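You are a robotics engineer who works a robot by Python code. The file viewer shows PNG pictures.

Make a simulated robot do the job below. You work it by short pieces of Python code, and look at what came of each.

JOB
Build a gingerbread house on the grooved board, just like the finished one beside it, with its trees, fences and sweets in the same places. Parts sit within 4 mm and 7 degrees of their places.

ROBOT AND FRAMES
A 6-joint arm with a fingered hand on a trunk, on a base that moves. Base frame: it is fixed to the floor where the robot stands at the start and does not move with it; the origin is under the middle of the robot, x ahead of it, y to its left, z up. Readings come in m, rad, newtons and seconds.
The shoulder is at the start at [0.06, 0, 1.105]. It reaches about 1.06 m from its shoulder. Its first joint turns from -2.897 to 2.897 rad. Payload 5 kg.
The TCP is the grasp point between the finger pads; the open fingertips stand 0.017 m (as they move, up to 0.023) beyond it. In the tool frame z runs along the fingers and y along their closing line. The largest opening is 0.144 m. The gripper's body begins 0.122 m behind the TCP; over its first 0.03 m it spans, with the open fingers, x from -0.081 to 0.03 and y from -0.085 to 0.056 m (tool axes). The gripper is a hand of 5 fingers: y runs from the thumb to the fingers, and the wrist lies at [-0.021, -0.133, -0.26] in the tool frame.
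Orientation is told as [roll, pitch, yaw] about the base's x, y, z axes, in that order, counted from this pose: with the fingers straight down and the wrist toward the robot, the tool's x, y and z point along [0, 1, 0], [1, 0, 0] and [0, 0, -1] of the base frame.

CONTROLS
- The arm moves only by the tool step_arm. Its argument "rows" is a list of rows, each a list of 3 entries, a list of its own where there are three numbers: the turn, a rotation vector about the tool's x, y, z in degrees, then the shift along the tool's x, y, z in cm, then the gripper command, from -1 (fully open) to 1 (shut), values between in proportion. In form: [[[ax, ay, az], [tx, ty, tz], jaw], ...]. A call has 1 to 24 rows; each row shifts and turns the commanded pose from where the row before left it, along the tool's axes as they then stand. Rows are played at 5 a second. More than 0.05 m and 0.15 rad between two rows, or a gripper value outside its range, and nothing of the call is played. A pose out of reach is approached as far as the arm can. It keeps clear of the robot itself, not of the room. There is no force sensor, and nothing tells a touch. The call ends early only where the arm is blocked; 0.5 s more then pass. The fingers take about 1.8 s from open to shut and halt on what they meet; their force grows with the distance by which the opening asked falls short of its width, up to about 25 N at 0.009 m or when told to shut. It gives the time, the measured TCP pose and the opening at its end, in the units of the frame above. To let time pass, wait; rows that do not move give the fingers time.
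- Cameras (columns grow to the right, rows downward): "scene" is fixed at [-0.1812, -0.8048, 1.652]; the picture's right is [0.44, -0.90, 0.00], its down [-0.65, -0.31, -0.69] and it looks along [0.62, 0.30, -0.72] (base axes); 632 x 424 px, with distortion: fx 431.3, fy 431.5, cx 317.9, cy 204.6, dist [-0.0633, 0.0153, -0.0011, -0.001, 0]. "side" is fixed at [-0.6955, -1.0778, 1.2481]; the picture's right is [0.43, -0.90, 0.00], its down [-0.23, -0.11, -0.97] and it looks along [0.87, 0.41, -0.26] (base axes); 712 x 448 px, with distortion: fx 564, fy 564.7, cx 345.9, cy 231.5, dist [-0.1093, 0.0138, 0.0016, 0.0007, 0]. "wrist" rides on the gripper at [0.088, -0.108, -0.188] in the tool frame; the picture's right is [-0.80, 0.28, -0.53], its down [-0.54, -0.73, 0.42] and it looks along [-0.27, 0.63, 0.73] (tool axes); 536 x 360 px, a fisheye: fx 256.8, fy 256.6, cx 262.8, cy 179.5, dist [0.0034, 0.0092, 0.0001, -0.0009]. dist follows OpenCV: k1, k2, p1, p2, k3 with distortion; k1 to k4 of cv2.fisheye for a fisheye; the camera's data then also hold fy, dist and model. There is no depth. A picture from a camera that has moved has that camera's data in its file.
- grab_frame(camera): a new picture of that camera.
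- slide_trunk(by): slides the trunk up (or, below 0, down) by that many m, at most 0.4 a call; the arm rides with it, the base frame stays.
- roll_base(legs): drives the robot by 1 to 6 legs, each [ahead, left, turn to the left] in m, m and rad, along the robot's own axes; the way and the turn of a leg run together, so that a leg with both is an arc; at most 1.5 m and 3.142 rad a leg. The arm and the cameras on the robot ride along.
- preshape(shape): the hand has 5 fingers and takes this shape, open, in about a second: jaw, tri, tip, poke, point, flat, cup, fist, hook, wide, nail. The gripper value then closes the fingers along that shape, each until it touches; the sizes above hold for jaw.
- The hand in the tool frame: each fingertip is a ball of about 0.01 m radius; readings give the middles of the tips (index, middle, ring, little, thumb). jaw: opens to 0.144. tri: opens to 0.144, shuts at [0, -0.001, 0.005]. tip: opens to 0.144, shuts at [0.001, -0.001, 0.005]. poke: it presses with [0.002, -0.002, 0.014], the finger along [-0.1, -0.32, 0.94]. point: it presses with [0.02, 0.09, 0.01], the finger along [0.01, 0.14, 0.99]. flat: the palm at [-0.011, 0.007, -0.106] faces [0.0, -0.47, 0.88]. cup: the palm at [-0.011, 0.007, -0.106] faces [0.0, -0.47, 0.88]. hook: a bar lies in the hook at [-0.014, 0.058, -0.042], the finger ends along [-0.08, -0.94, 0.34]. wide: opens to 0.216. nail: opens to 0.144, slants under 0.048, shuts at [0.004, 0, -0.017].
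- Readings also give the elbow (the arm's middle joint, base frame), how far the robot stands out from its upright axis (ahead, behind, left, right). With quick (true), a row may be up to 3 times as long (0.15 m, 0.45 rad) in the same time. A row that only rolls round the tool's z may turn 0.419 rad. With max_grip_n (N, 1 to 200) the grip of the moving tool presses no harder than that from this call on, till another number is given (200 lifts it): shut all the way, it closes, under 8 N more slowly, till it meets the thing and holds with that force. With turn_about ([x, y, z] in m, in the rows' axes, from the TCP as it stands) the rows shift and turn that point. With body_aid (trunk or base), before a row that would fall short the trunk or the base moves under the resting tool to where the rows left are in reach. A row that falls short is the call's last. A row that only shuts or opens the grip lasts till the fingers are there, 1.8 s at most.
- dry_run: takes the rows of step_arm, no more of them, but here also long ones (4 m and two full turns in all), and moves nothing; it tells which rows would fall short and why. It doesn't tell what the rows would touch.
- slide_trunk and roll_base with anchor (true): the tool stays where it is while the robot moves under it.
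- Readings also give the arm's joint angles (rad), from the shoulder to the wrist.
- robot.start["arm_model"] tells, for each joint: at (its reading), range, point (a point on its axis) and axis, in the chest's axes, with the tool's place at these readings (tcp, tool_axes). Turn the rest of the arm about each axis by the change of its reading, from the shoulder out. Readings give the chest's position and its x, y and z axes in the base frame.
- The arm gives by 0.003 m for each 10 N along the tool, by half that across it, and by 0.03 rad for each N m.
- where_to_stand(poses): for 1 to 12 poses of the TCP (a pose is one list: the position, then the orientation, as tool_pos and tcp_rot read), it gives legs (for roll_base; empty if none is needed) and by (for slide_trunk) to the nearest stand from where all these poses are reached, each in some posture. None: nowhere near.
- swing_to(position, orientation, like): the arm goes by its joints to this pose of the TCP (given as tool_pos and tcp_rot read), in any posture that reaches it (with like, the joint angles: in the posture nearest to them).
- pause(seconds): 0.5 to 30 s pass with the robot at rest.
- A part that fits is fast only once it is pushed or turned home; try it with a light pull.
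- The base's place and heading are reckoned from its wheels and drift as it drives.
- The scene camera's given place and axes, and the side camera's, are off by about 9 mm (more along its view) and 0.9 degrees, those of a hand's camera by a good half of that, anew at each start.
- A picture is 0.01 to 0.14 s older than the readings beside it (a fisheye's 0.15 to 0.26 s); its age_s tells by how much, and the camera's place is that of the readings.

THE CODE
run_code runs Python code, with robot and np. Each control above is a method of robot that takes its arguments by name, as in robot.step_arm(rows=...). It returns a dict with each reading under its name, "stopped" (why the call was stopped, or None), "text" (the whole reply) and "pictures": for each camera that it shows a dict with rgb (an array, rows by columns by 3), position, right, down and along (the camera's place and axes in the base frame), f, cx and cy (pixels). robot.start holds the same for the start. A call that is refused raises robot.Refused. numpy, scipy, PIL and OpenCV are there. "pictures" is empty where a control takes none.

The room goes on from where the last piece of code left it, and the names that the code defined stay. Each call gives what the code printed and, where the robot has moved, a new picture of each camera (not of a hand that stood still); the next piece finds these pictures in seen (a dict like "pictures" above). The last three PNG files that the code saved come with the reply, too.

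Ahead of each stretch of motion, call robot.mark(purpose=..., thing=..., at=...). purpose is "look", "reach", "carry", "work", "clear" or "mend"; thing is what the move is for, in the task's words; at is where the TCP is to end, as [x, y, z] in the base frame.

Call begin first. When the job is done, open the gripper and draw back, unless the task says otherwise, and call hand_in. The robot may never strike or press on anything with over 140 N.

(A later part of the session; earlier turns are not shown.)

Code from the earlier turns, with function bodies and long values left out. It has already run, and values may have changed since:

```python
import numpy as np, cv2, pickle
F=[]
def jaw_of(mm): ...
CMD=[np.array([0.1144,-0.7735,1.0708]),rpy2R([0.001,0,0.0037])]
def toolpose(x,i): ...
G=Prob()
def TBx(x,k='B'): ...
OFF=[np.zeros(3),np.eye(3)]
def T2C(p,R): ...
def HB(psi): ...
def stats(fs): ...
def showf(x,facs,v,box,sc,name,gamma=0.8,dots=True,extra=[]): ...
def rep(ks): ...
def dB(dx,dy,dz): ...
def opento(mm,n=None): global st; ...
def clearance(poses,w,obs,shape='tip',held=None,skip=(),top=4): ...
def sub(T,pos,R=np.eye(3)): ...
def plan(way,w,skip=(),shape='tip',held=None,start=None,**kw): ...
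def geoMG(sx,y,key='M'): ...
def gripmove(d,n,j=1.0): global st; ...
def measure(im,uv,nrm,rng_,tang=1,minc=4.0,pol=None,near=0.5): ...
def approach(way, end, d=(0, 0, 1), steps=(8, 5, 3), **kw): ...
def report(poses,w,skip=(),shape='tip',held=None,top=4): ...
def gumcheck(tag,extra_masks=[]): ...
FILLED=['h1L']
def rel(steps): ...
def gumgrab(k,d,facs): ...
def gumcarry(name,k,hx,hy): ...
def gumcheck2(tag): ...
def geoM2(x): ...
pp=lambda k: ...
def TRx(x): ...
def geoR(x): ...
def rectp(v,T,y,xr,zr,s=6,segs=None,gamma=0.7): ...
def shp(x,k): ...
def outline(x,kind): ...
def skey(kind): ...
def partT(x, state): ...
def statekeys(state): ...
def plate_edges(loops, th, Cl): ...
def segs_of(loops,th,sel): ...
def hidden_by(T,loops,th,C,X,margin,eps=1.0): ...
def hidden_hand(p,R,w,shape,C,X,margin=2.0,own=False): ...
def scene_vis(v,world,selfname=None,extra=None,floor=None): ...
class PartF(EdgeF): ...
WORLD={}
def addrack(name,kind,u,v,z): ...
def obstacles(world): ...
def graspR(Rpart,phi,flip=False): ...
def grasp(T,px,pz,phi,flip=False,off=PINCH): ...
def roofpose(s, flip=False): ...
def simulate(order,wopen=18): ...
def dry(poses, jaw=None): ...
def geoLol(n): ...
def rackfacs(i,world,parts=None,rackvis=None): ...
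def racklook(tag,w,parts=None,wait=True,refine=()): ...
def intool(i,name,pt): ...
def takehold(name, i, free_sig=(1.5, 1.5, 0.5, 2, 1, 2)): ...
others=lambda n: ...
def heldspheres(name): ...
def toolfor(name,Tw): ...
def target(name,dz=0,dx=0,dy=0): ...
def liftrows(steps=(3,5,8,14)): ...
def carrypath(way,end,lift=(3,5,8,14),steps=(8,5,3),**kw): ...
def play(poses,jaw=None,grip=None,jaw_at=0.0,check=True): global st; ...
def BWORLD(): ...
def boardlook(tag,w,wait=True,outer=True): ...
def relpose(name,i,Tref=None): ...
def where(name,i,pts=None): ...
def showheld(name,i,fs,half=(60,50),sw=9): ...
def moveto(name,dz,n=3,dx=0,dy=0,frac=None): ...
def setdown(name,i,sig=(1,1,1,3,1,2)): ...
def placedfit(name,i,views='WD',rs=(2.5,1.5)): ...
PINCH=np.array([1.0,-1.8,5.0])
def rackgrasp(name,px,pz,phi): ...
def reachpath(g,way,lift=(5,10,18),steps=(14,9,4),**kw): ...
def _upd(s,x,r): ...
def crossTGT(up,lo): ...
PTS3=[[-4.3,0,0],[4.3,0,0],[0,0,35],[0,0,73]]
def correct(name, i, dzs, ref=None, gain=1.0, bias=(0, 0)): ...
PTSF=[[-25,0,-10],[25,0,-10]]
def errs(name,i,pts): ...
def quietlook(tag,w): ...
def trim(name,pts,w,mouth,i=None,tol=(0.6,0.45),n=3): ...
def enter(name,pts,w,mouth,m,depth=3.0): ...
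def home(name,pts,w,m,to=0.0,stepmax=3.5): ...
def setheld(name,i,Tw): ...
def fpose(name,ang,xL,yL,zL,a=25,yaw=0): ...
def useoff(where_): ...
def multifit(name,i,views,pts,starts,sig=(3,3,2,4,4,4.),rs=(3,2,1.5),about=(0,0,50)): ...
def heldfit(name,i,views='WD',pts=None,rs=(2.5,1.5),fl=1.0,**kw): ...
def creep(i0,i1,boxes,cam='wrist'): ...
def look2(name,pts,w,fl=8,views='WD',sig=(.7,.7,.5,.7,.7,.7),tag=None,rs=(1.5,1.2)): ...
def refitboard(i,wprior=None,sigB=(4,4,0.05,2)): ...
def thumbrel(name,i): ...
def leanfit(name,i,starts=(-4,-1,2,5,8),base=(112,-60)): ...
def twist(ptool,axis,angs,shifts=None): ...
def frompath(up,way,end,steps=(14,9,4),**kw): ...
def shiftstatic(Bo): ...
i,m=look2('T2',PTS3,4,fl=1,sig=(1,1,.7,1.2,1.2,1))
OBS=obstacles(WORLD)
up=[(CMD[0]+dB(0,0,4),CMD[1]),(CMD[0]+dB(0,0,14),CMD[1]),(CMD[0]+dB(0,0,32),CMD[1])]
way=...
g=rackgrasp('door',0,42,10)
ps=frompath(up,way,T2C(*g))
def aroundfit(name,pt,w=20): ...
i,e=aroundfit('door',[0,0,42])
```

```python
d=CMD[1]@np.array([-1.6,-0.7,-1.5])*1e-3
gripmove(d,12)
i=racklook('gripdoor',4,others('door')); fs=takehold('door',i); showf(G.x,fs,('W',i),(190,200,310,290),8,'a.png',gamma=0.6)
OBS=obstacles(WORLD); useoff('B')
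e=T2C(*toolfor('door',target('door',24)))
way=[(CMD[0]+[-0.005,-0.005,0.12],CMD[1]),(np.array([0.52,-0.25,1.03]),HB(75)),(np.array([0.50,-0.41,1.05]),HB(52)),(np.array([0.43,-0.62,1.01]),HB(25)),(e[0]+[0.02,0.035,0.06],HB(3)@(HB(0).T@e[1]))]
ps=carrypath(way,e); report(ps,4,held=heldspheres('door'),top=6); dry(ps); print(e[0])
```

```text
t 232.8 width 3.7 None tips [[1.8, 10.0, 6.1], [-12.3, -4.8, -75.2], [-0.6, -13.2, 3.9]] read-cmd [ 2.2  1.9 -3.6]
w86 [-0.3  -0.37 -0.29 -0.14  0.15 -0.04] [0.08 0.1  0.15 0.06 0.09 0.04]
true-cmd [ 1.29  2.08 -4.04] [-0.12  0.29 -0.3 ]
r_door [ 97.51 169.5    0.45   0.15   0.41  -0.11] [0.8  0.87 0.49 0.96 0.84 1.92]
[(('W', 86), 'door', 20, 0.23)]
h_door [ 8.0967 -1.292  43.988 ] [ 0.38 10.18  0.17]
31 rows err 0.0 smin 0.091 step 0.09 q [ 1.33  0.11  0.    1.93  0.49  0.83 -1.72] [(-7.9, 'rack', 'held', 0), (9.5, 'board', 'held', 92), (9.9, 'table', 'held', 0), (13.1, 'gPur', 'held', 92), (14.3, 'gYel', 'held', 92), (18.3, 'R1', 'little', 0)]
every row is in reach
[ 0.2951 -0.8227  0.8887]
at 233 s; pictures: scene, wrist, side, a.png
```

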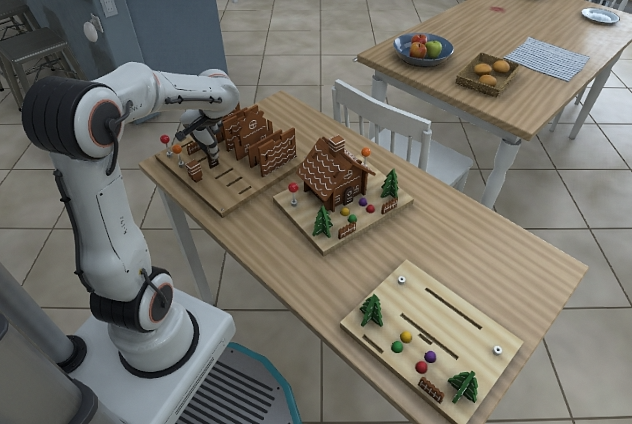

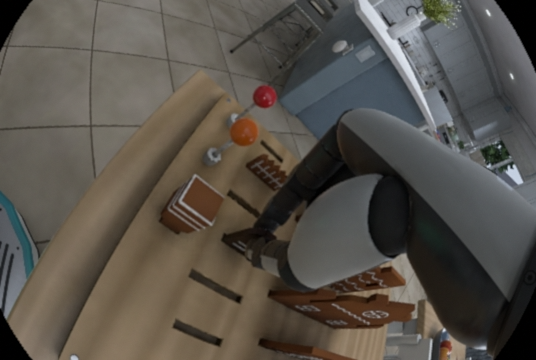

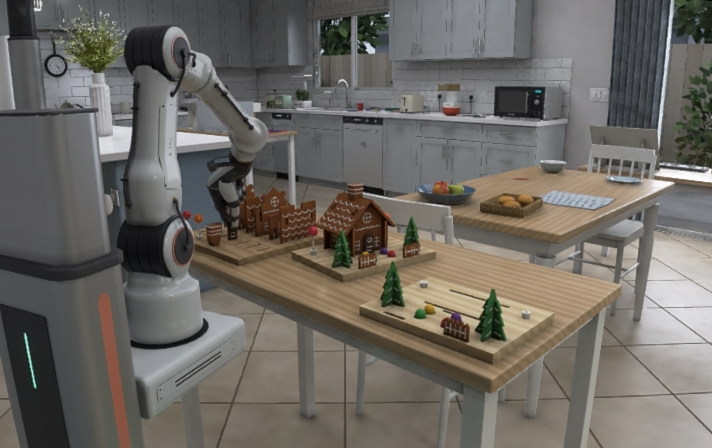

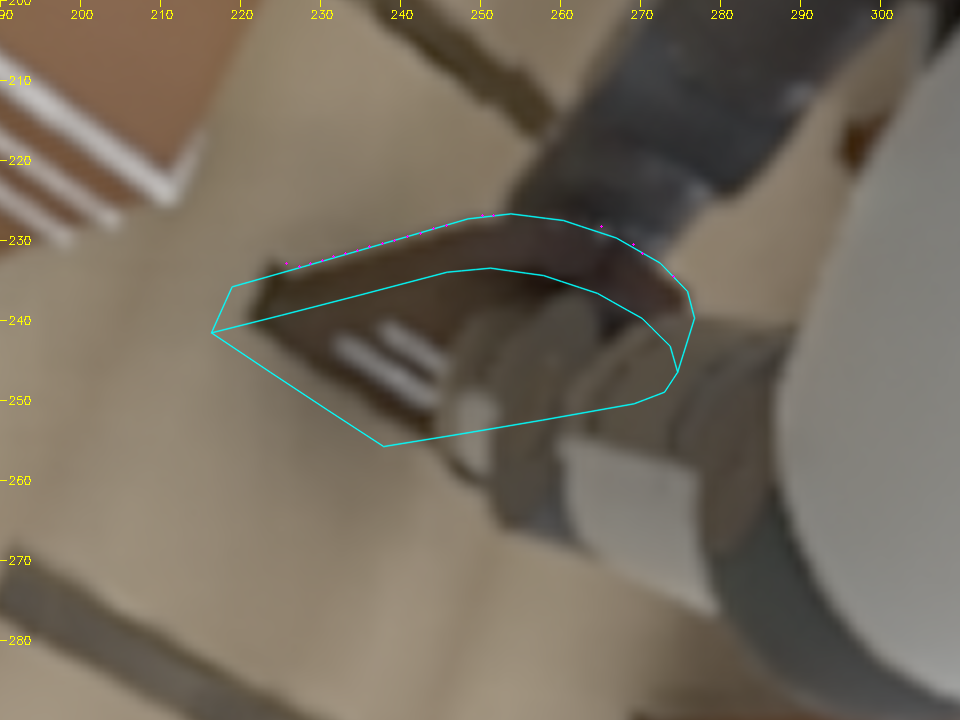

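```python
PTSD=[[-15,0,-10],[15,0,-10]]
robot.mark(purpose='carry',thing='door',at=list(toolfor('door',target('door',0))[0]))
play(ps)
i=boardlook('doorover',4)
fs=multifit('door',i,'WD',PTSD,[(0,0,0,rx,ry,0) for rx in (-3,0,3) for ry in (-4,0,4)],about=(0,0,39),sig=(2,2,1.5,3,3,3)); showheld('door',i,fs)
```

```text
t 241.2 rows 31 read-cmd mm [ 0.6  2.1 -0.8] deg [-0.01  0.05 -0.08] width 3.7 trunk [-0.364, 0.226]
w87 [ 0.17 -0.3   0.1   0.01  0.06  0.09] [0.09 0.14 0.18 0.09 0.08 0.03]
[(('W', 87), 'board', 512, 0.16)]
true-cmd [ 0.64  1.64 -0.69] [-0.03  0.15  0.03]
58.5 [ 7.7 -1.7 43.1 -0.9  0.3  2.2] (0, 0, 0, 0, 4, 0)
57.8 [ 7.7 -1.8 43.  -1.   0.2  2.4] (0, 0, 0, -3, 4, 0)
57.6 [ 7.5 -1.7 43.1 -0.7 -0.3  1.9] (0, 0, 0, 0, 0, 0)
57.6 [ 7.5 -1.6 43.2 -0.5 -0.4  1.8] (0, 0, 0, 3, 0, 0)
h_door [ 7.55 -1.73 43.07 -0.84 -0.37  2.43] [0.26 0.24 0.44 0.54 0.78 1.31]
[(('W', 87), 'door', 37, 0.3), (('D', 87), 'door', 30, 0.22)]
door origin vs target [ 0.47  0.15 23.42] rot deg [-0.97 -0.45  2.46]
  pts-target [[0.56, -0.66, 23.31], [0.54, 0.63, 23.54]]
at 242 s; pictures: scene, wrist, side, a.png, b.png
```

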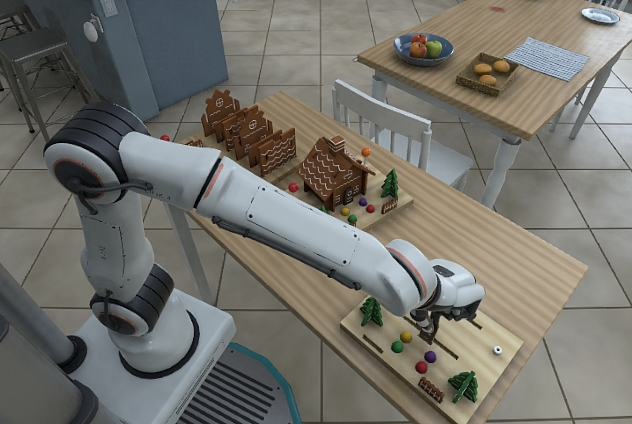

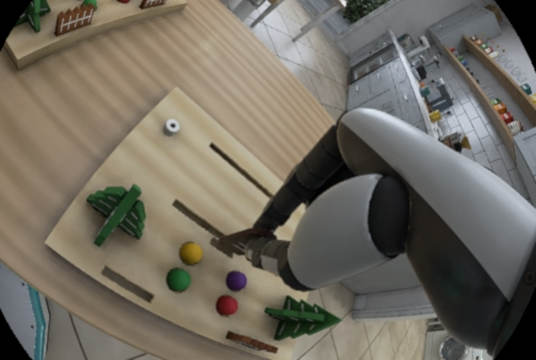

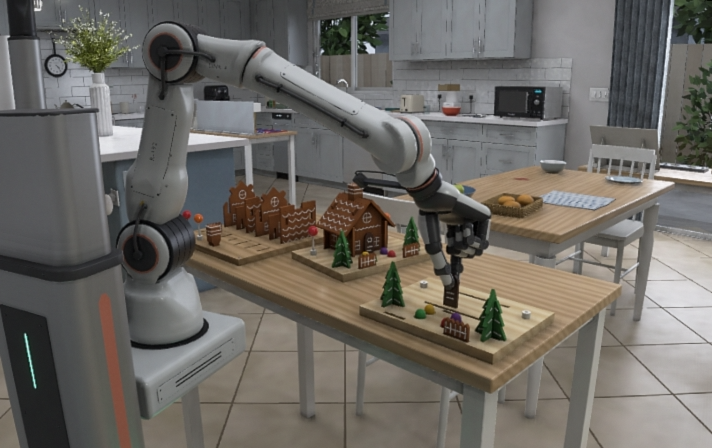

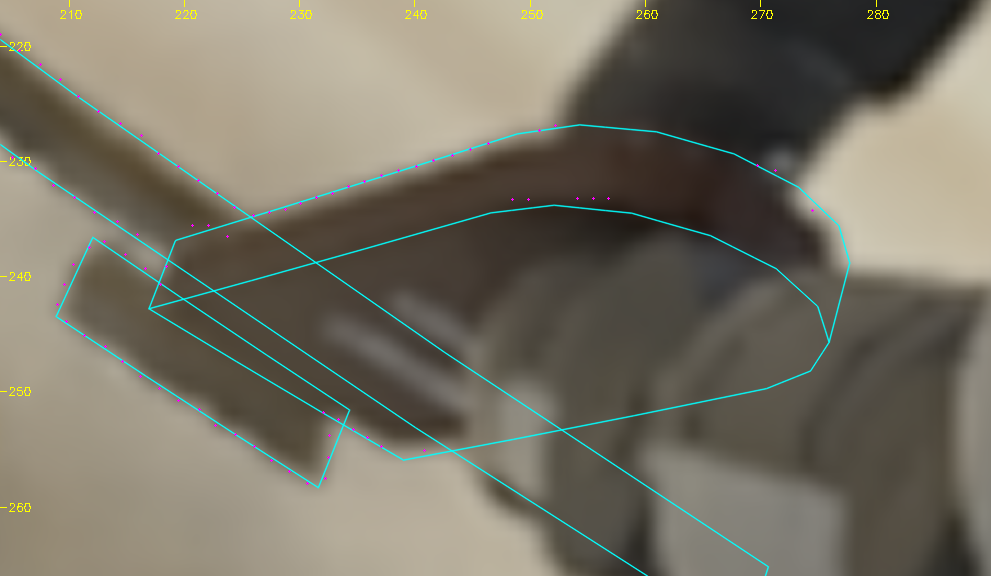

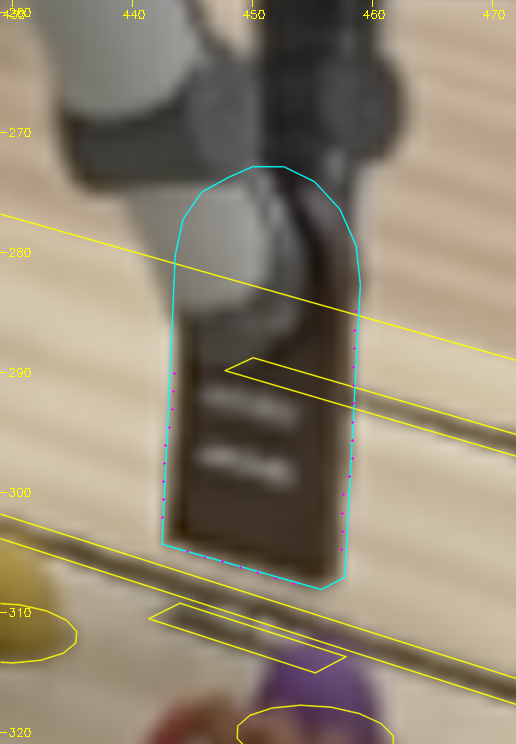

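```python
G.x['h_door'][5]=1.9
moveto('door',11.6,3)
i,m=look2('door',PTSD,4,fl=6,sig=(.4,.4,.3,.4,.4,.4)); showheld('door',i,F[i]['hf'])
```

```text
t 242.6 rows 3 read-cmd mm [-0.2  1.  -1.4] deg [-0.26 -0.12  0.07] width 4.3 trunk [-0.364, 0.226]
88 door err [[1.18, 0.97, 10.91], [1.18, 0.98, 11.1]] rot [ 0.1 -0.4  0. ] h [ 7.5 -1.6 43.1 -1.  -0.5  1.8] [('W', 28, 0.2), ('D', 19, 0.23)]
at 243 s; pictures: scene, wrist, side, a.png, b.png
```

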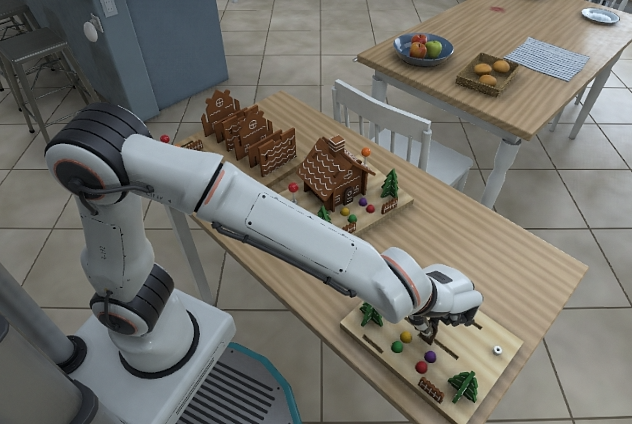

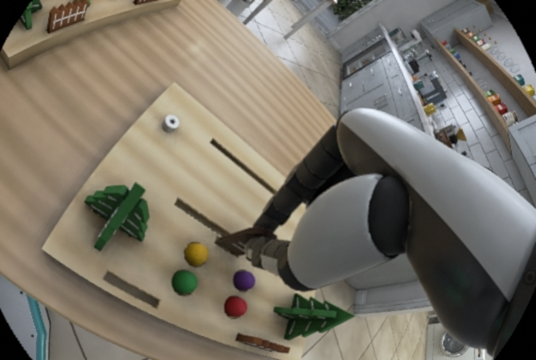

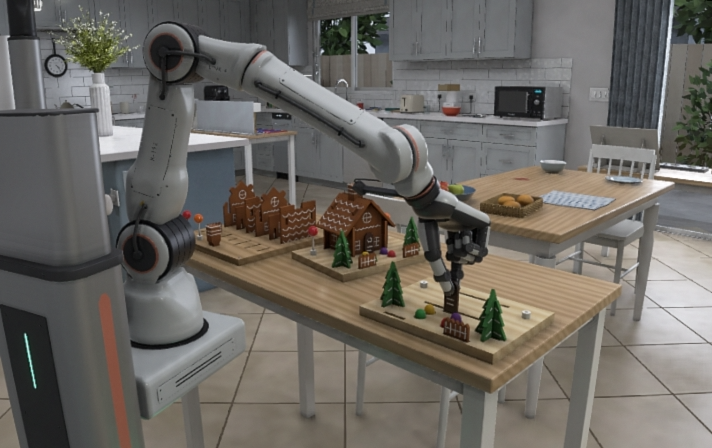

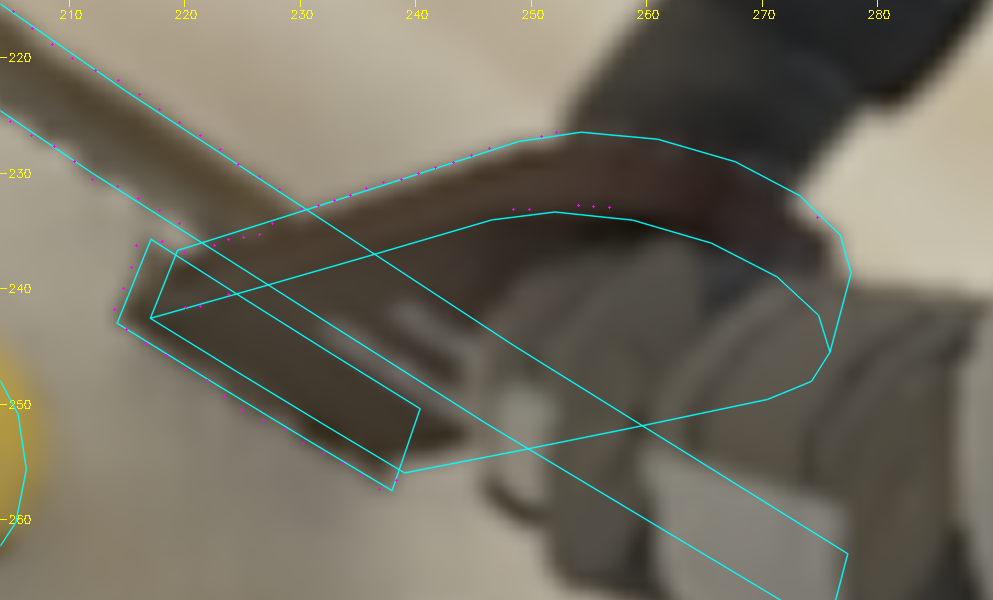

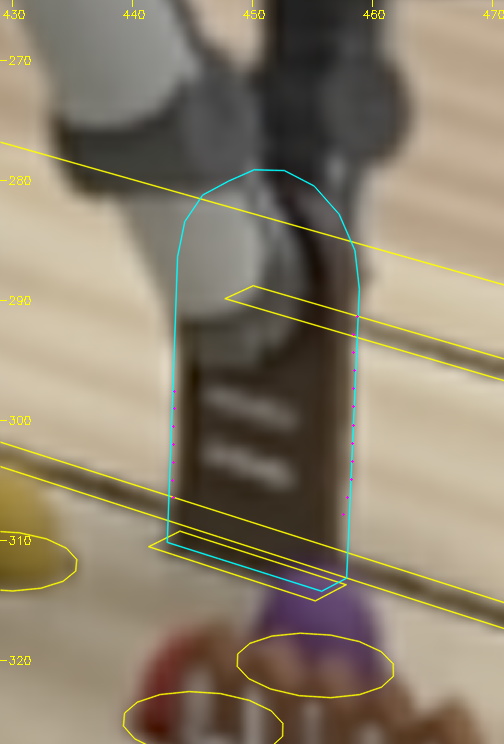

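```python
TS=(.4,.4,.3,.4,.4,.4)
rel([(-1.05,-0.9,0)])
i,m=look2('door',PTSD,4,fl=6,sig=TS)
if abs(m[0])<0.75 and abs(m[1])<0.7:
    z0=10.0-m[2]
    rel([(-0.8*m[0],-0.8*m[1],z) for z in (min(z0*0.9,-1.0),z0-1.4,z0-2.8)])
    i,m=look2('door',PTSD,4,fl=3,sig=(1,1,.7,1.5,1.5,1))
showheld('door',i,F[i]['hf'])
```

```text
t 243.5 rows 1 read-cmd mm [ 0.6  1.5 -1.4] deg [-0.28 -0.17  0.01] width 4.3 trunk [-0.364, 0.226]
89 door err [[0.46, -0.26, 11.08], [0.45, -0.28, 11.32]] rot [ 0.1 -0.5 -0. ] h [ 7.5 -1.7 43.1 -1.1 -0.7  1.8] [('W', 31, 0.27), ('D', 19, 0.17)]
t 244.8 rows 3 read-cmd mm [-0.2  1.   0.4] deg [-0.18 -0.21  0.01] width 4.3 trunk [-0.364, 0.226]
90 door err [[0.03, -0.39, 8.09], [0.03, -0.56, 8.52]] rot [ 0.1 -0.8 -0.3] h [ 7.4 -1.6 43.2 -1.  -1.1  1.5] [('W', 29, 0.25), ('D', 18, 0.23)]
at 245 s; pictures: scene, wrist, side, a.png, b.png
```

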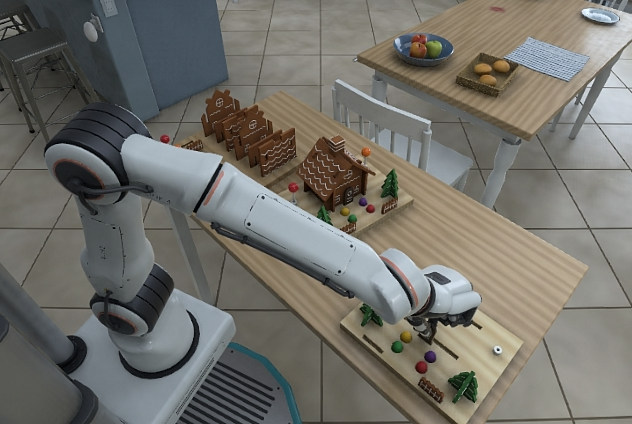

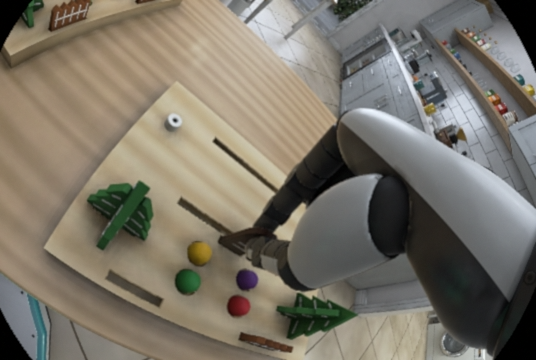

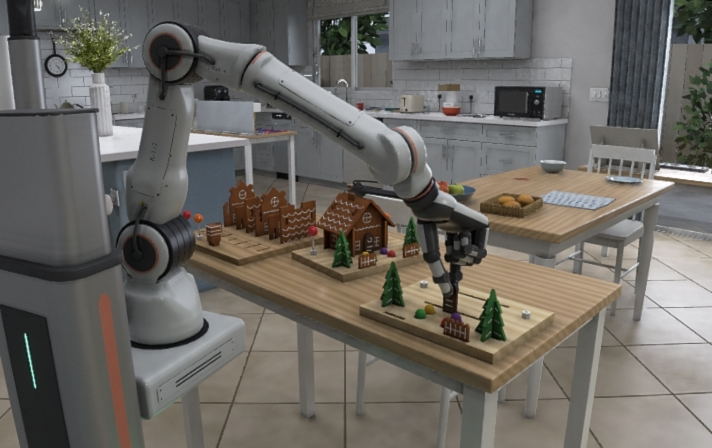

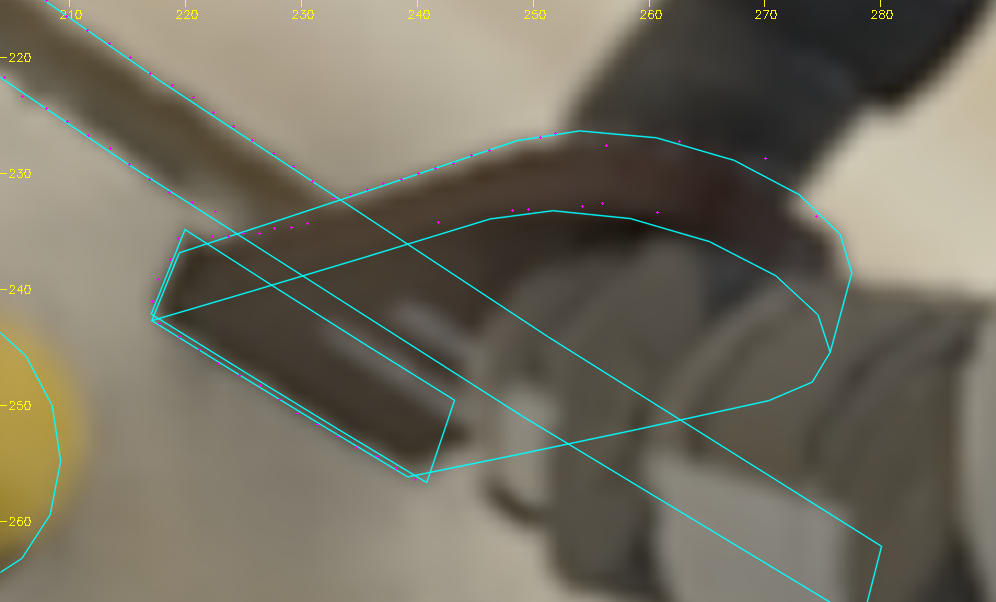

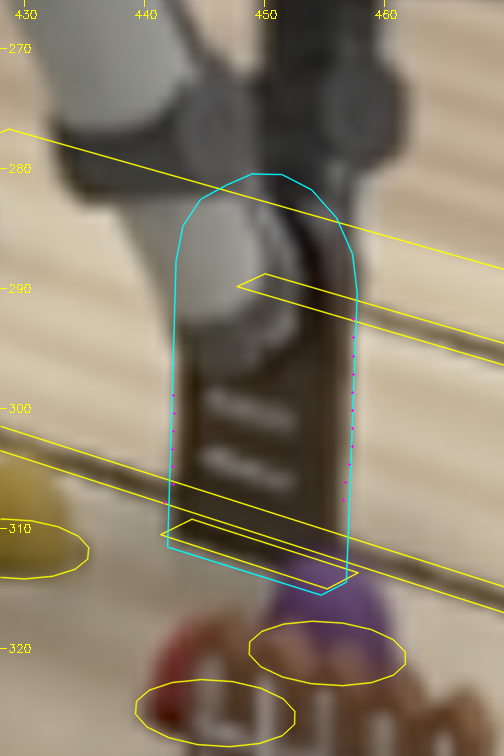

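```python
creep(89,90,[(230,238,246,253),(236,228,256,240),(250,245,270,265)]); creep(89,90,[(444,296,456,309)],'side')
for k in (87,88,89,90):
    p,R=toolpose(G.x,k); print(k,np.round(TBx(G.x)[1].T@(p-F[k]['cmd'][0])*1e3,2))
```

```text
creep px [(0.19, -0.24, 0.953), (-0.06, -0.01, 0.999), (-0.02, -0.01, 0.998)]
creep px [None]
87 [-1.76  0.07 -0.69]
88 [-0.84  0.69 -1.26]
89 [-0.5   0.4  -1.06]
90 [-0.76  0.01  0.11]
at 245 s; pictures: none, as the robot has not moved
```

```python
rel([(0,0.35,-1.8),(0,0.35,-3.6)])
i,m=look2('door',PTSD,4,fl=3,sig=(1,1,.3,1.5,1.5,1))
if m[2]<6:
    rel([(-0.5*m[0],-0.5*m[1],-m[2]*0.55),(-0.5*m[0],-0.5*m[1],-m[2]+0.2)])
    i,m=look2('door',PTSD,4,fl=3,sig=(1,1,.3,1.5,1.5,1))
    if m[2]<2:
        setdown('door',i); FILLED.append('door')
        robot.mark(purpose='clear',thing='door',at=list(CMD[0]))
        opento(22)
        i=quietlook('doorrel',22); fs=placedfit('door',i); showheld('door',i,fs); print(G.x['w%d'%i])
```

```text
t 246.0 rows 2 read-cmd mm [1.5 2.  0.3] deg [-0.22 -0.01  0.12] width 4.3 trunk [-0.364, 0.226]
91 door err [[0.09, 0.55, 3.86], [0.08, 0.27, 4.62]] rot [-0.2 -1.5 -0.5] h [ 6.9 -1.9 43.2 -1.2 -1.7  1.3] [('W', 26, 0.26), ('D', 16, 0.13)]
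t 247.1 rows 2 read-cmd mm [ 0.1  1.3 -0.4] deg [-0.19 -0.08  0.12] width 4.3 trunk [-0.364, 0.226]
92 door err [[0.72, 0.33, 0.14], [0.7, -0.01, 1.04]] rot [-0.1 -1.7 -0.7] h [ 6.9 -1.9 43.2 -1.2 -1.9  1.2] [('W', 22, 0.23), ('D', 14, 0.06)]
t 249.1 width 23.0 None
b_door [  0.69 -21.12   0.77   0.62  -1.65  -0.87] [0.38 0.46 0.62 0.79 0.74 1.54]
[(('W', 93), 'door', 32, 0.47), (('D', 93), 'door', 12, 0.06)]
door origin vs target [ 0.69 -0.12  0.77] rot deg [ 0.62 -1.65 -0.87]
[ 0.9709 -0.5994  0.2537 -0.0197  0.007  -0.0147]
at 250 s; pictures: scene, wrist, side, a.png, b.png
```

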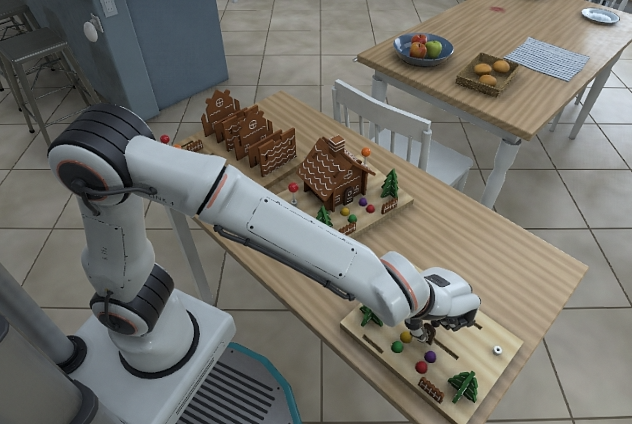

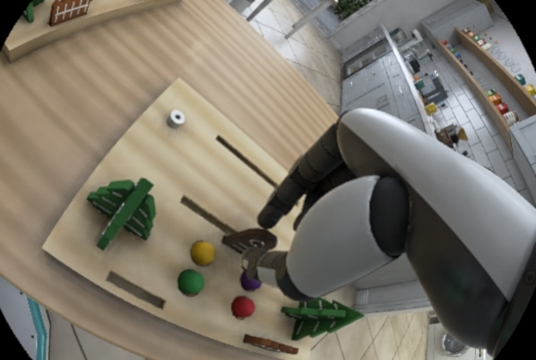

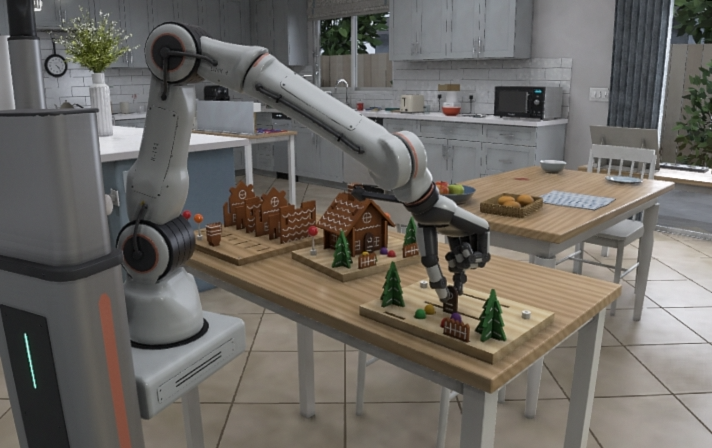

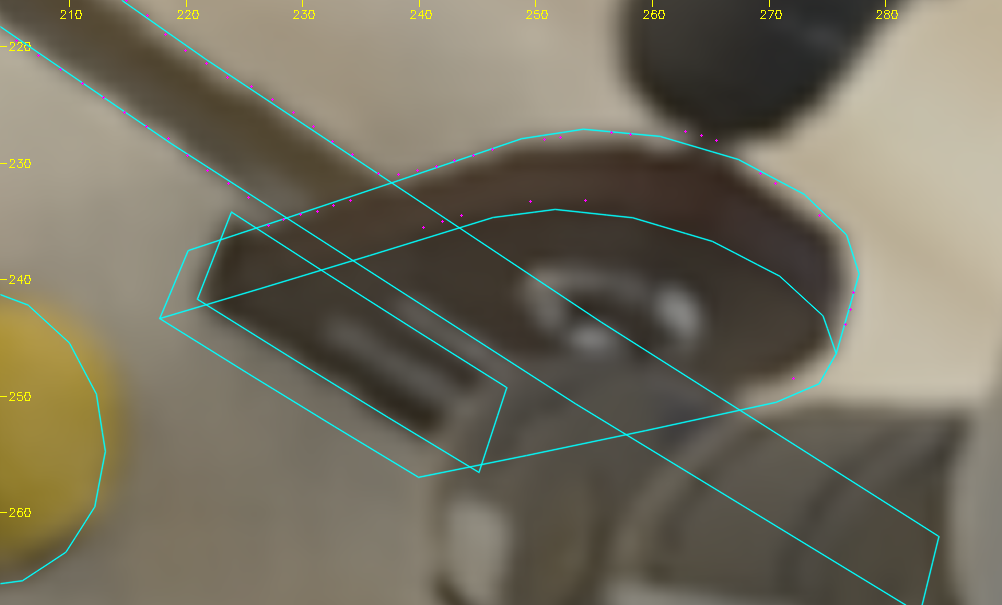

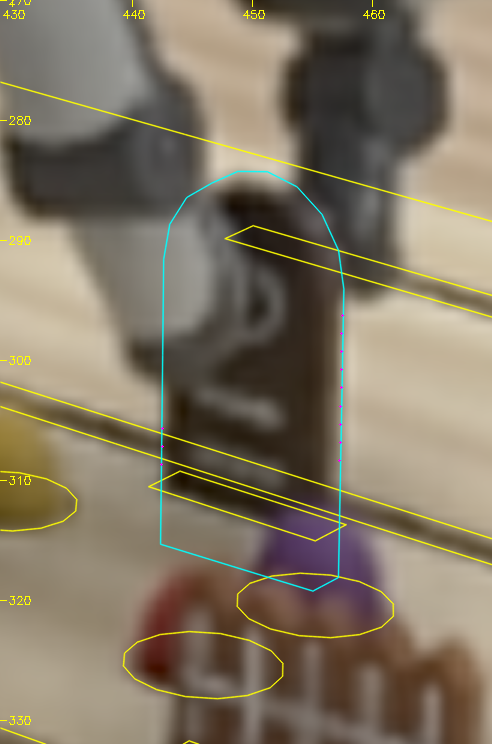

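```python
OBS=obstacles(WORLD); useoff('R')
for px in (-5,0,5,10):
  for phi in (5,9,13):
    g=rackgrasp('F1',px,19,phi); gb=grasp(target('F1'),px,19,phi,off=PINCH)
    print(px,phi,[c[:3] for c in clearance([g],22,OBS,'tip',None,('F1',),3)],[c[:3] for c in clearance([gb],22,OBS,'tip',None,('F1',),3)])
```

```text
-5 5 [(8.1, 'rack', 'index'), (12.8, 'G1', 'little'), (25.9, 'table', 'index')] [(1.8, 'T4', 'index'), (7.9, 'board', 'index'), (8.5, 'T3', 'index')]
-5 9 [(8.1, 'rack', 'index'), (18.6, 'G1', 'little'), (25.7, 'lolR', 'index')] [(-0.6, 'T4', 'index'), (3.3, 'T3', 'index'), (7.9, 'board', 'index')]
-5 13 [(8.1, 'rack', 'index'), (21.4, 'lolR', 'index'), (22.3, 'lolO', 'thumb')] [(-3.1, 'T4', 'index'), (-1.9, 'T3', 'index'), (7.9, 'board', 'index')]
0 5 [(8.1, 'rack', 'index'), (9.8, 'G1', 'little'), (23.9, 'W1', 'little')] [(6.4, 'T4', 'index'), (7.9, 'board', 'index'), (13.3, 'T3', 'index')]
0 9 [(8.1, 'rack', 'index'), (15.4, 'G1', 'little'), (25.9, 'table', 'index')] [(3.9, 'T4', 'index'), (7.9, 'board', 'index'), (8.2, 'T3', 'index')]
0 13 [(8.1, 'rack', 'index'), (21.3, 'G1', 'little'), (25.9, 'table', 'index')] [(1.5, 'T4', 'index'), (3.0, 'T3', 'index'), (7.9, 'board', 'index')]
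5 5 [(7.2, 'G1', 'little'), (8.1, 'rack', 'index'), (21.8, 'W1', 'little')] [(7.9, 'board', 'index'), (11.1, 'T4', 'index'), (17.1, 'gGrn', 'index')]
5 9 [(8.1, 'rack', 'index'), (12.4, 'G1', 'little'), (25.9, 'table', 'index')] [(7.9, 'board', 'index'), (8.7, 'T4', 'index'), (13.0, 'T3', 'index')]
5 13 [(8.1, 'rack', 'index'), (18.1, 'G1', 'little'), (25.9, 'table', 'index')] [(6.2, 'T4', 'index'), (7.4, 'T3', 'index'), (7.9, 'board', 'index')]
10 5 [(5.6, 'G1', 'little'), (8.1, 'rack', 'index'), (20.0, 'W1', 'little')] [(7.9, 'board', 'index'), (12.5, 'gGrn', 'index'), (16.0, 'T4', 'index')]
10 9 [(8.1, 'rack', 'index'), (10.0, 'G1', 'little'), (25.0, 'W1', 'little')] [(7.9, 'board', 'index'), (12.4, 'gGrn', 'index'), (13.5, 'T4', 'index')]
10 13 [(8.1, 'rack', 'index'), (15.1, 'G1', 'little'), (25.9, 'table', 'index')] [(7.9, 'board', 'index'), (11.1, 'T4', 'index'), (12.0, 'T3', 'index')]
at 250 s; pictures: none, as the robot has not moved
```

```python
g=rackgrasp('F1',5,20,7)
up=[(CMD[0]+dB(0,0,4),CMD[1]),(CMD[0]+dB(0,0,15),CMD[1]),(CMD[0]+dB(0,0,36),CMD[1])]
way=[(CMD[0]+[0.02,0.03,0.10],CMD[1]),(np.array([0.44,-0.61,1.0]),HB(28)),(np.array([0.50,-0.41,1.04]),HB(55)),(np.array([0.55,-0.18,1.01]),HB(85)),(g[0]+[-0.003,-0.008,0.10],g[1])]
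ps=frompath(up,way,T2C(*g)); report(ps,22,top=6)
if dry(ps):
    robot.mark(purpose='reach',thing='left fence',at=list(g[0]))
    play(ps)
    i,e=aroundfit('F1',[5,0,20],22)
```

```text
29 rows err 0.0 smin 0.084 step 0.12 q [-0.33  0.25  0.    1.88  0.56  0.75 -1.68] [(6.0, 'door', 'thumb', 5), (7.0, 'F1', 'thumb', 83), (9.1, 'rack', 'index', 86), (11.7, 'G1', 'little', 86), (24.7, 'gPur', 'thumb', 0), (24.8, 'gYel', 'thumb', 0)]
every row is in reach
t 257.0 rows 29 read-cmd mm [ 1.1  1.2 -2.1] deg [-0.36  0.01  0.1 ] width 23.0 trunk [-0.364, 0.226]
w94 [-0.37 -0.01 -0.58 -0.12  0.    0.12] [0.09 0.09 0.15 0.07 0.07 0.04]
true-cmd [ 0.63  1.28 -2.87] [-0.41  0.08  0.18]
r_F1 [ 97.63 265.53   0.01  -0.21   0.02   0.26] [0.43 0.61 0.46 1.09 0.79 0.58]
[(('W', 94), 'F1', 42, 0.36)]
off [-1.72  0.92 -2.77]
at 257 s; pictures: scene, wrist, side, a.png
```

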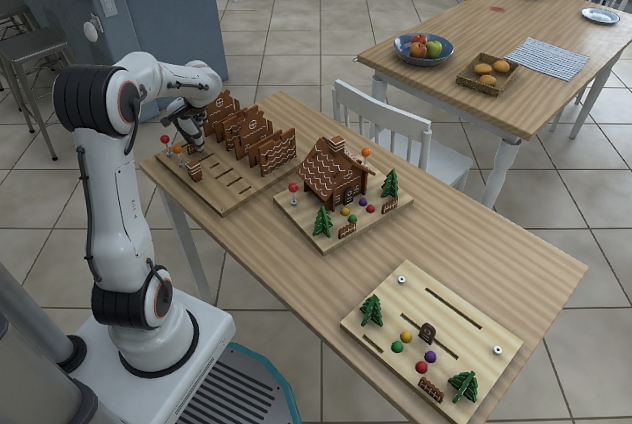

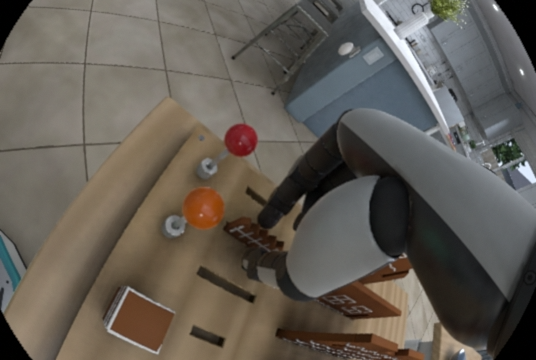

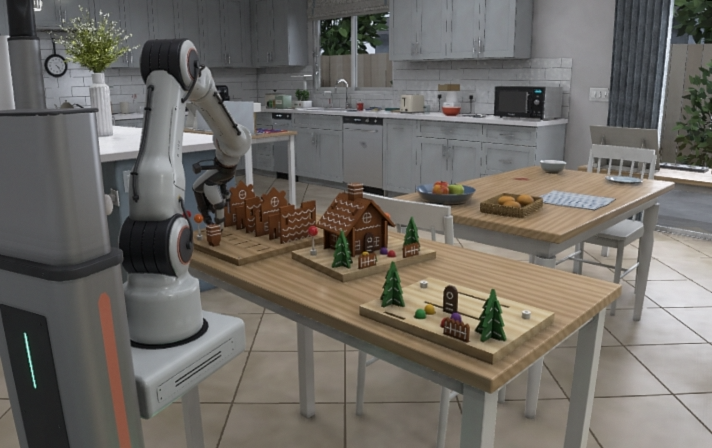

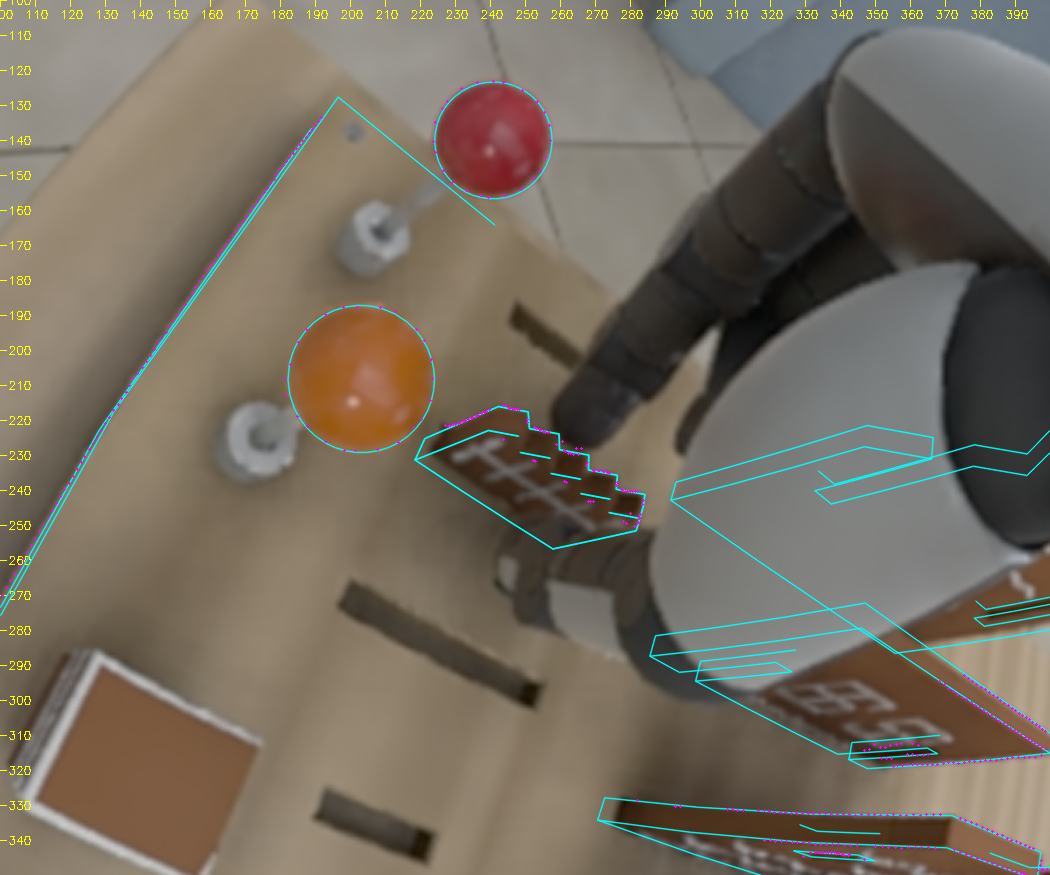

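```python
def useoff(where_):
    OFF[0]=np.array({'B':[0,1.9,0.3],'R':[1.3,1.5,-2.3]}[where_])*1e-3; OFF[1]=np.eye(3)
d=CMD[1]@np.array([-1.3,0.9,-2.0])*1e-3
gripmove(d,12)
i=racklook('gripF1',4,others('F1')); fs=takehold('F1',i); showf(G.x,fs,('W',i),(190,200,310,290),8,'a.png',gamma=0.6)
OBS=obstacles(WORLD); useoff('B')
e=T2C(*toolfor('F1',target('F1',25)))
way=[(CMD[0]+[-0.003,-0.005,0.13],CMD[1]),(np.array([0.54,-0.2,1.03]),HB(80)),(np.array([0.50,-0.41,1.05]),HB(52)),(np.array([0.42,-0.61,1.01]),HB(25)),(e[0]+[0.012,0.0,0.105],HB(3)@(HB(0).T@e[1]))]
ps=carrypath(way,e); report(ps,4,held=heldspheres('F1'),top=7); dry(ps); print(e[0])
```

```text
t 259.0 width 4.7 None tips [[2.9, 8.9, 6.1], [-12.4, -5.5, -71.4], [-0.2, -13.4, 3.9]] read-cmd [ 2.1  1.6 -2.5]
w95 [-0.09 -0.46 -0.54 -0.02 -0.13  0.13] [0.09 0.1  0.16 0.08 0.07 0.04]
true-cmd [ 1.41  1.98 -2.55] [-0.3   0.02  0.13]
r_F1 [ 97.66 266.57   0.05  -1.79  -0.13   0.76] [0.5  0.7  0.48 1.31 0.86 0.7 ]
[(('W', 95), 'F1', 32, 0.29)]
h_F1 [ 8.5239 -1.6237 23.6806] [-1.45  6.95  0.72]
34 rows err 0.0 smin 0.085 step 0.1 q [ 1.46 -0.1   0.    2.23  0.6   0.9  -1.94] [(-9.7, 'rack', 'held', 0), (8.0, 'table', 'held', 0), (11.1, 'board', 'held', 101), (15.0, 'gGrn', 'held', 101), (16.1, 'G1', 'little', 0), (19.4, 'T3', 'held', 101), (22.7, 'T4', 'index', 101)]
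every row is in reach
[ 0.2368 -0.7346  0.8702]
at 260 s; pictures: scene, wrist, side, a.png
```

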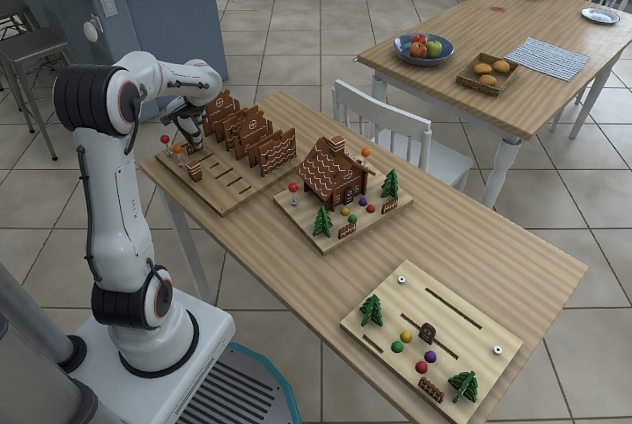

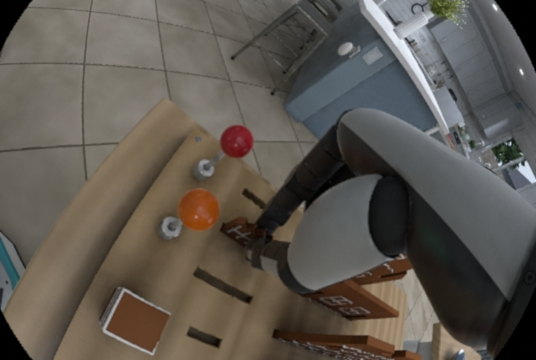

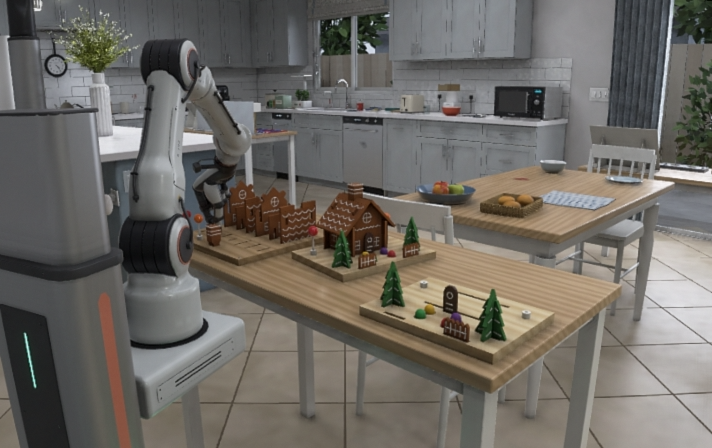

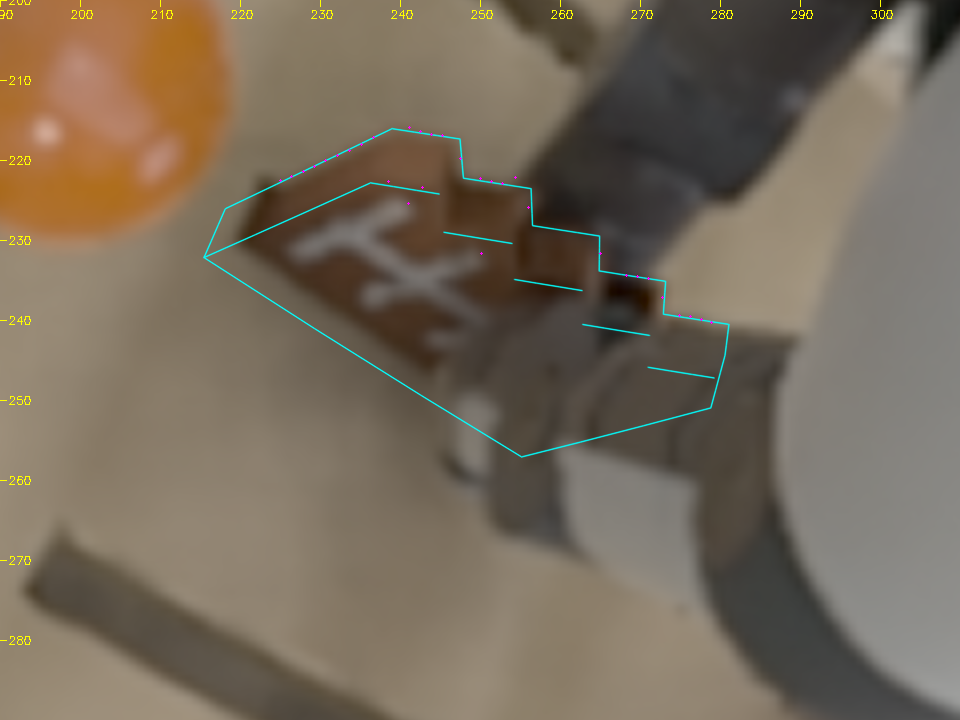

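```python
robot.mark(purpose='carry',thing='left fence',at=list(toolfor('F1',target('F1',0))[0]))
play(ps)
i=boardlook('F1over',4)
fs=multifit('F1',i,'WD',PTSF,[(0,0,0,rx,ry,0) for rx in (-3,0,3) for ry in (-3,0,3)],about=(5,0,19),sig=(2,2,1.5,3,3,3)); showheld('F1',i,fs)
```

```text
t 268.1 rows 34 read-cmd mm [ 0.2  1.9 -1.6] deg [-0.34  0.06 -0.12] width 2.6 trunk [-0.364, 0.226]
w96 [ 0.52 -0.55 -0.15  0.12  0.04  0.03] [0.15 0.14 0.4  0.1  0.07 0.05]
[(('W', 96), 'board', 282, 0.15)]
true-cmd [ 0.65  1.7  -1.33] [-0.24  0.1  -0.12]
72.6 [ 8.6 -3.6 22.8 -3.3 -0.   2. ] (0, 0, 0, -3, 3, 0)
72.5 [ 8.3 -3.4 23.  -3.  -0.8  1.5] (0, 0, 0, -3, -3, 0)
72.0 [ 8.4 -3.5 22.9 -3.2 -0.4  1.8] (0, 0, 0, -3, 0, 0)
71.7 [ 8.2 -3.2 23.  -2.3 -1.   1.4] (0, 0, 0, 0, -3, 0)
h_F1 [ 8.47 -3.55 22.83 -3.12 -0.31  1.84] [0.29 0.37 0.39 0.78 0.78 0.63]
[(('W', 96), 'F1', 56, 0.29), (('D', 96), 'F1', 29, 0.36)]
F1 origin vs target [ 0.   -1.26 24.15] rot deg [-3.14 -0.57  1.71]
  pts-target [[0.12, -2.56, 23.93], [0.1, -1.06, 24.39]]
at 269 s; pictures: scene, wrist, side, a.png, b.png
```

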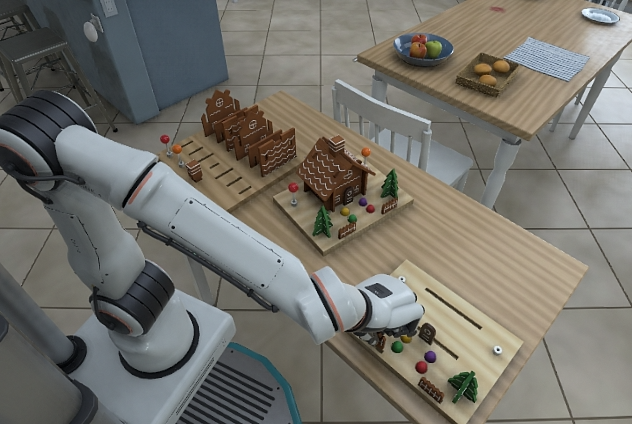

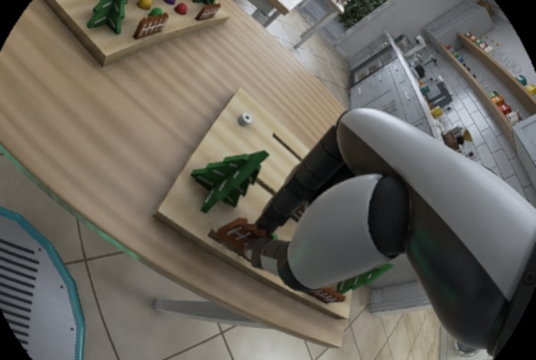

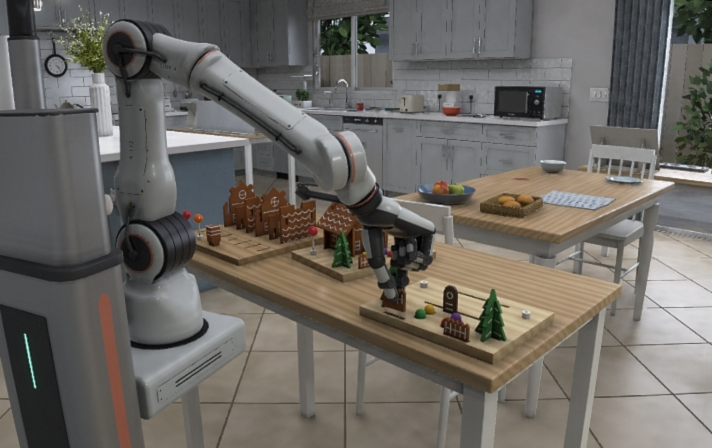

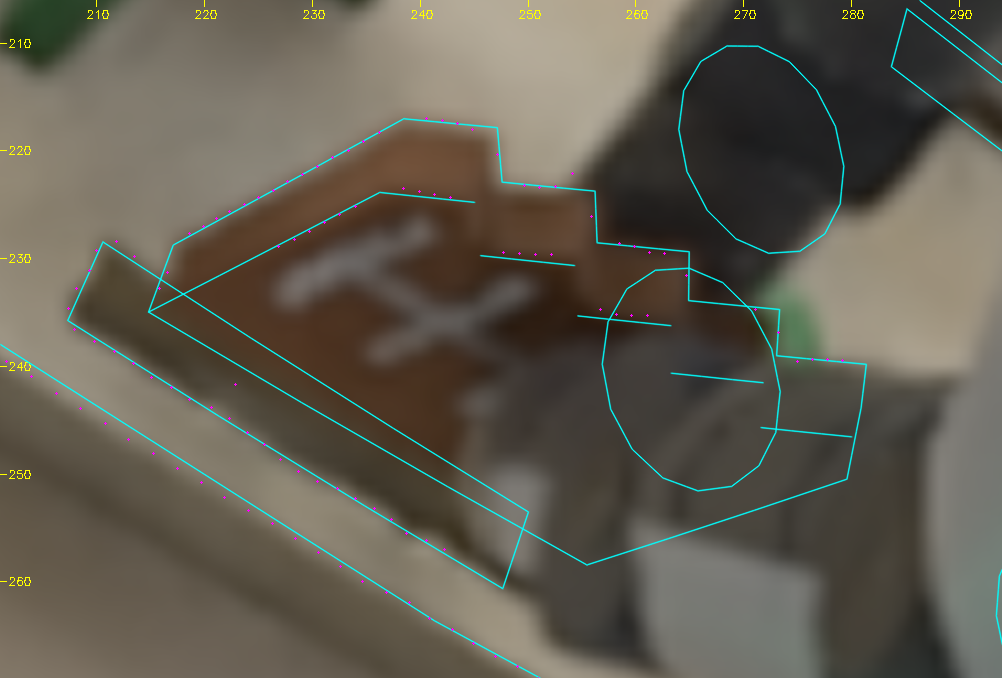

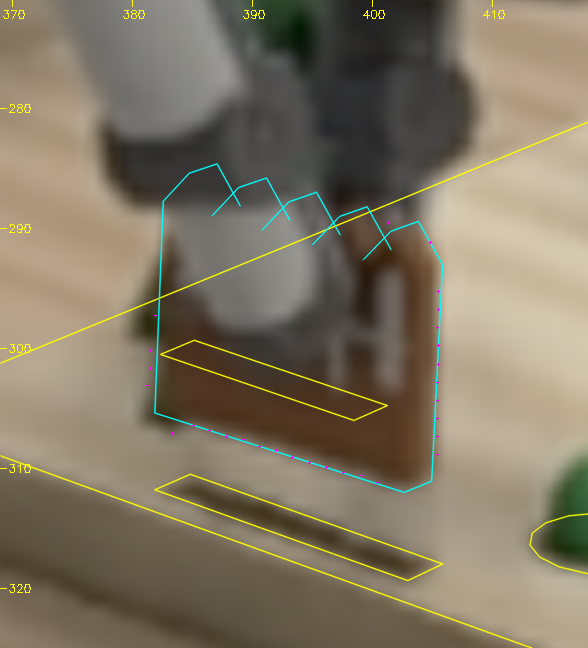

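```python
e=T2C(*toolfor('F1',target('F1',0))); print(clearance([e],22,OBS,'tip',None,(),4))
moveto('F1',11.7,3,dy=0.15)
i,m=look2('F1',PTSF,4,fl=6,sig=TS); showheld('F1',i,F[i]['hf'])
```

```text
[(9.4, 'board', 'thumb', 0), (15.2, 'T4', 'index', 0), (15.4, 'gGrn', 'index', 0), (21.5, 'T3', 'index', 0)]
t 269.5 rows 3 read-cmd mm [ 1.   1.4 -2.6] deg [-0.11 -0.05 -0.2 ] width 2.6 trunk [-0.364, 0.226]
97 F1 err [[0.35, 1.57, 11.68], [0.35, 1.61, 11.4]] rot [0.2 0.3 0. ] h [ 8.4 -3.4 22.9 -3.1 -0.3  1.9] [('W', 53, 0.25), ('D', 14, 0.26)]
at 270 s; pictures: scene, wrist, side, a.png, b.png
```

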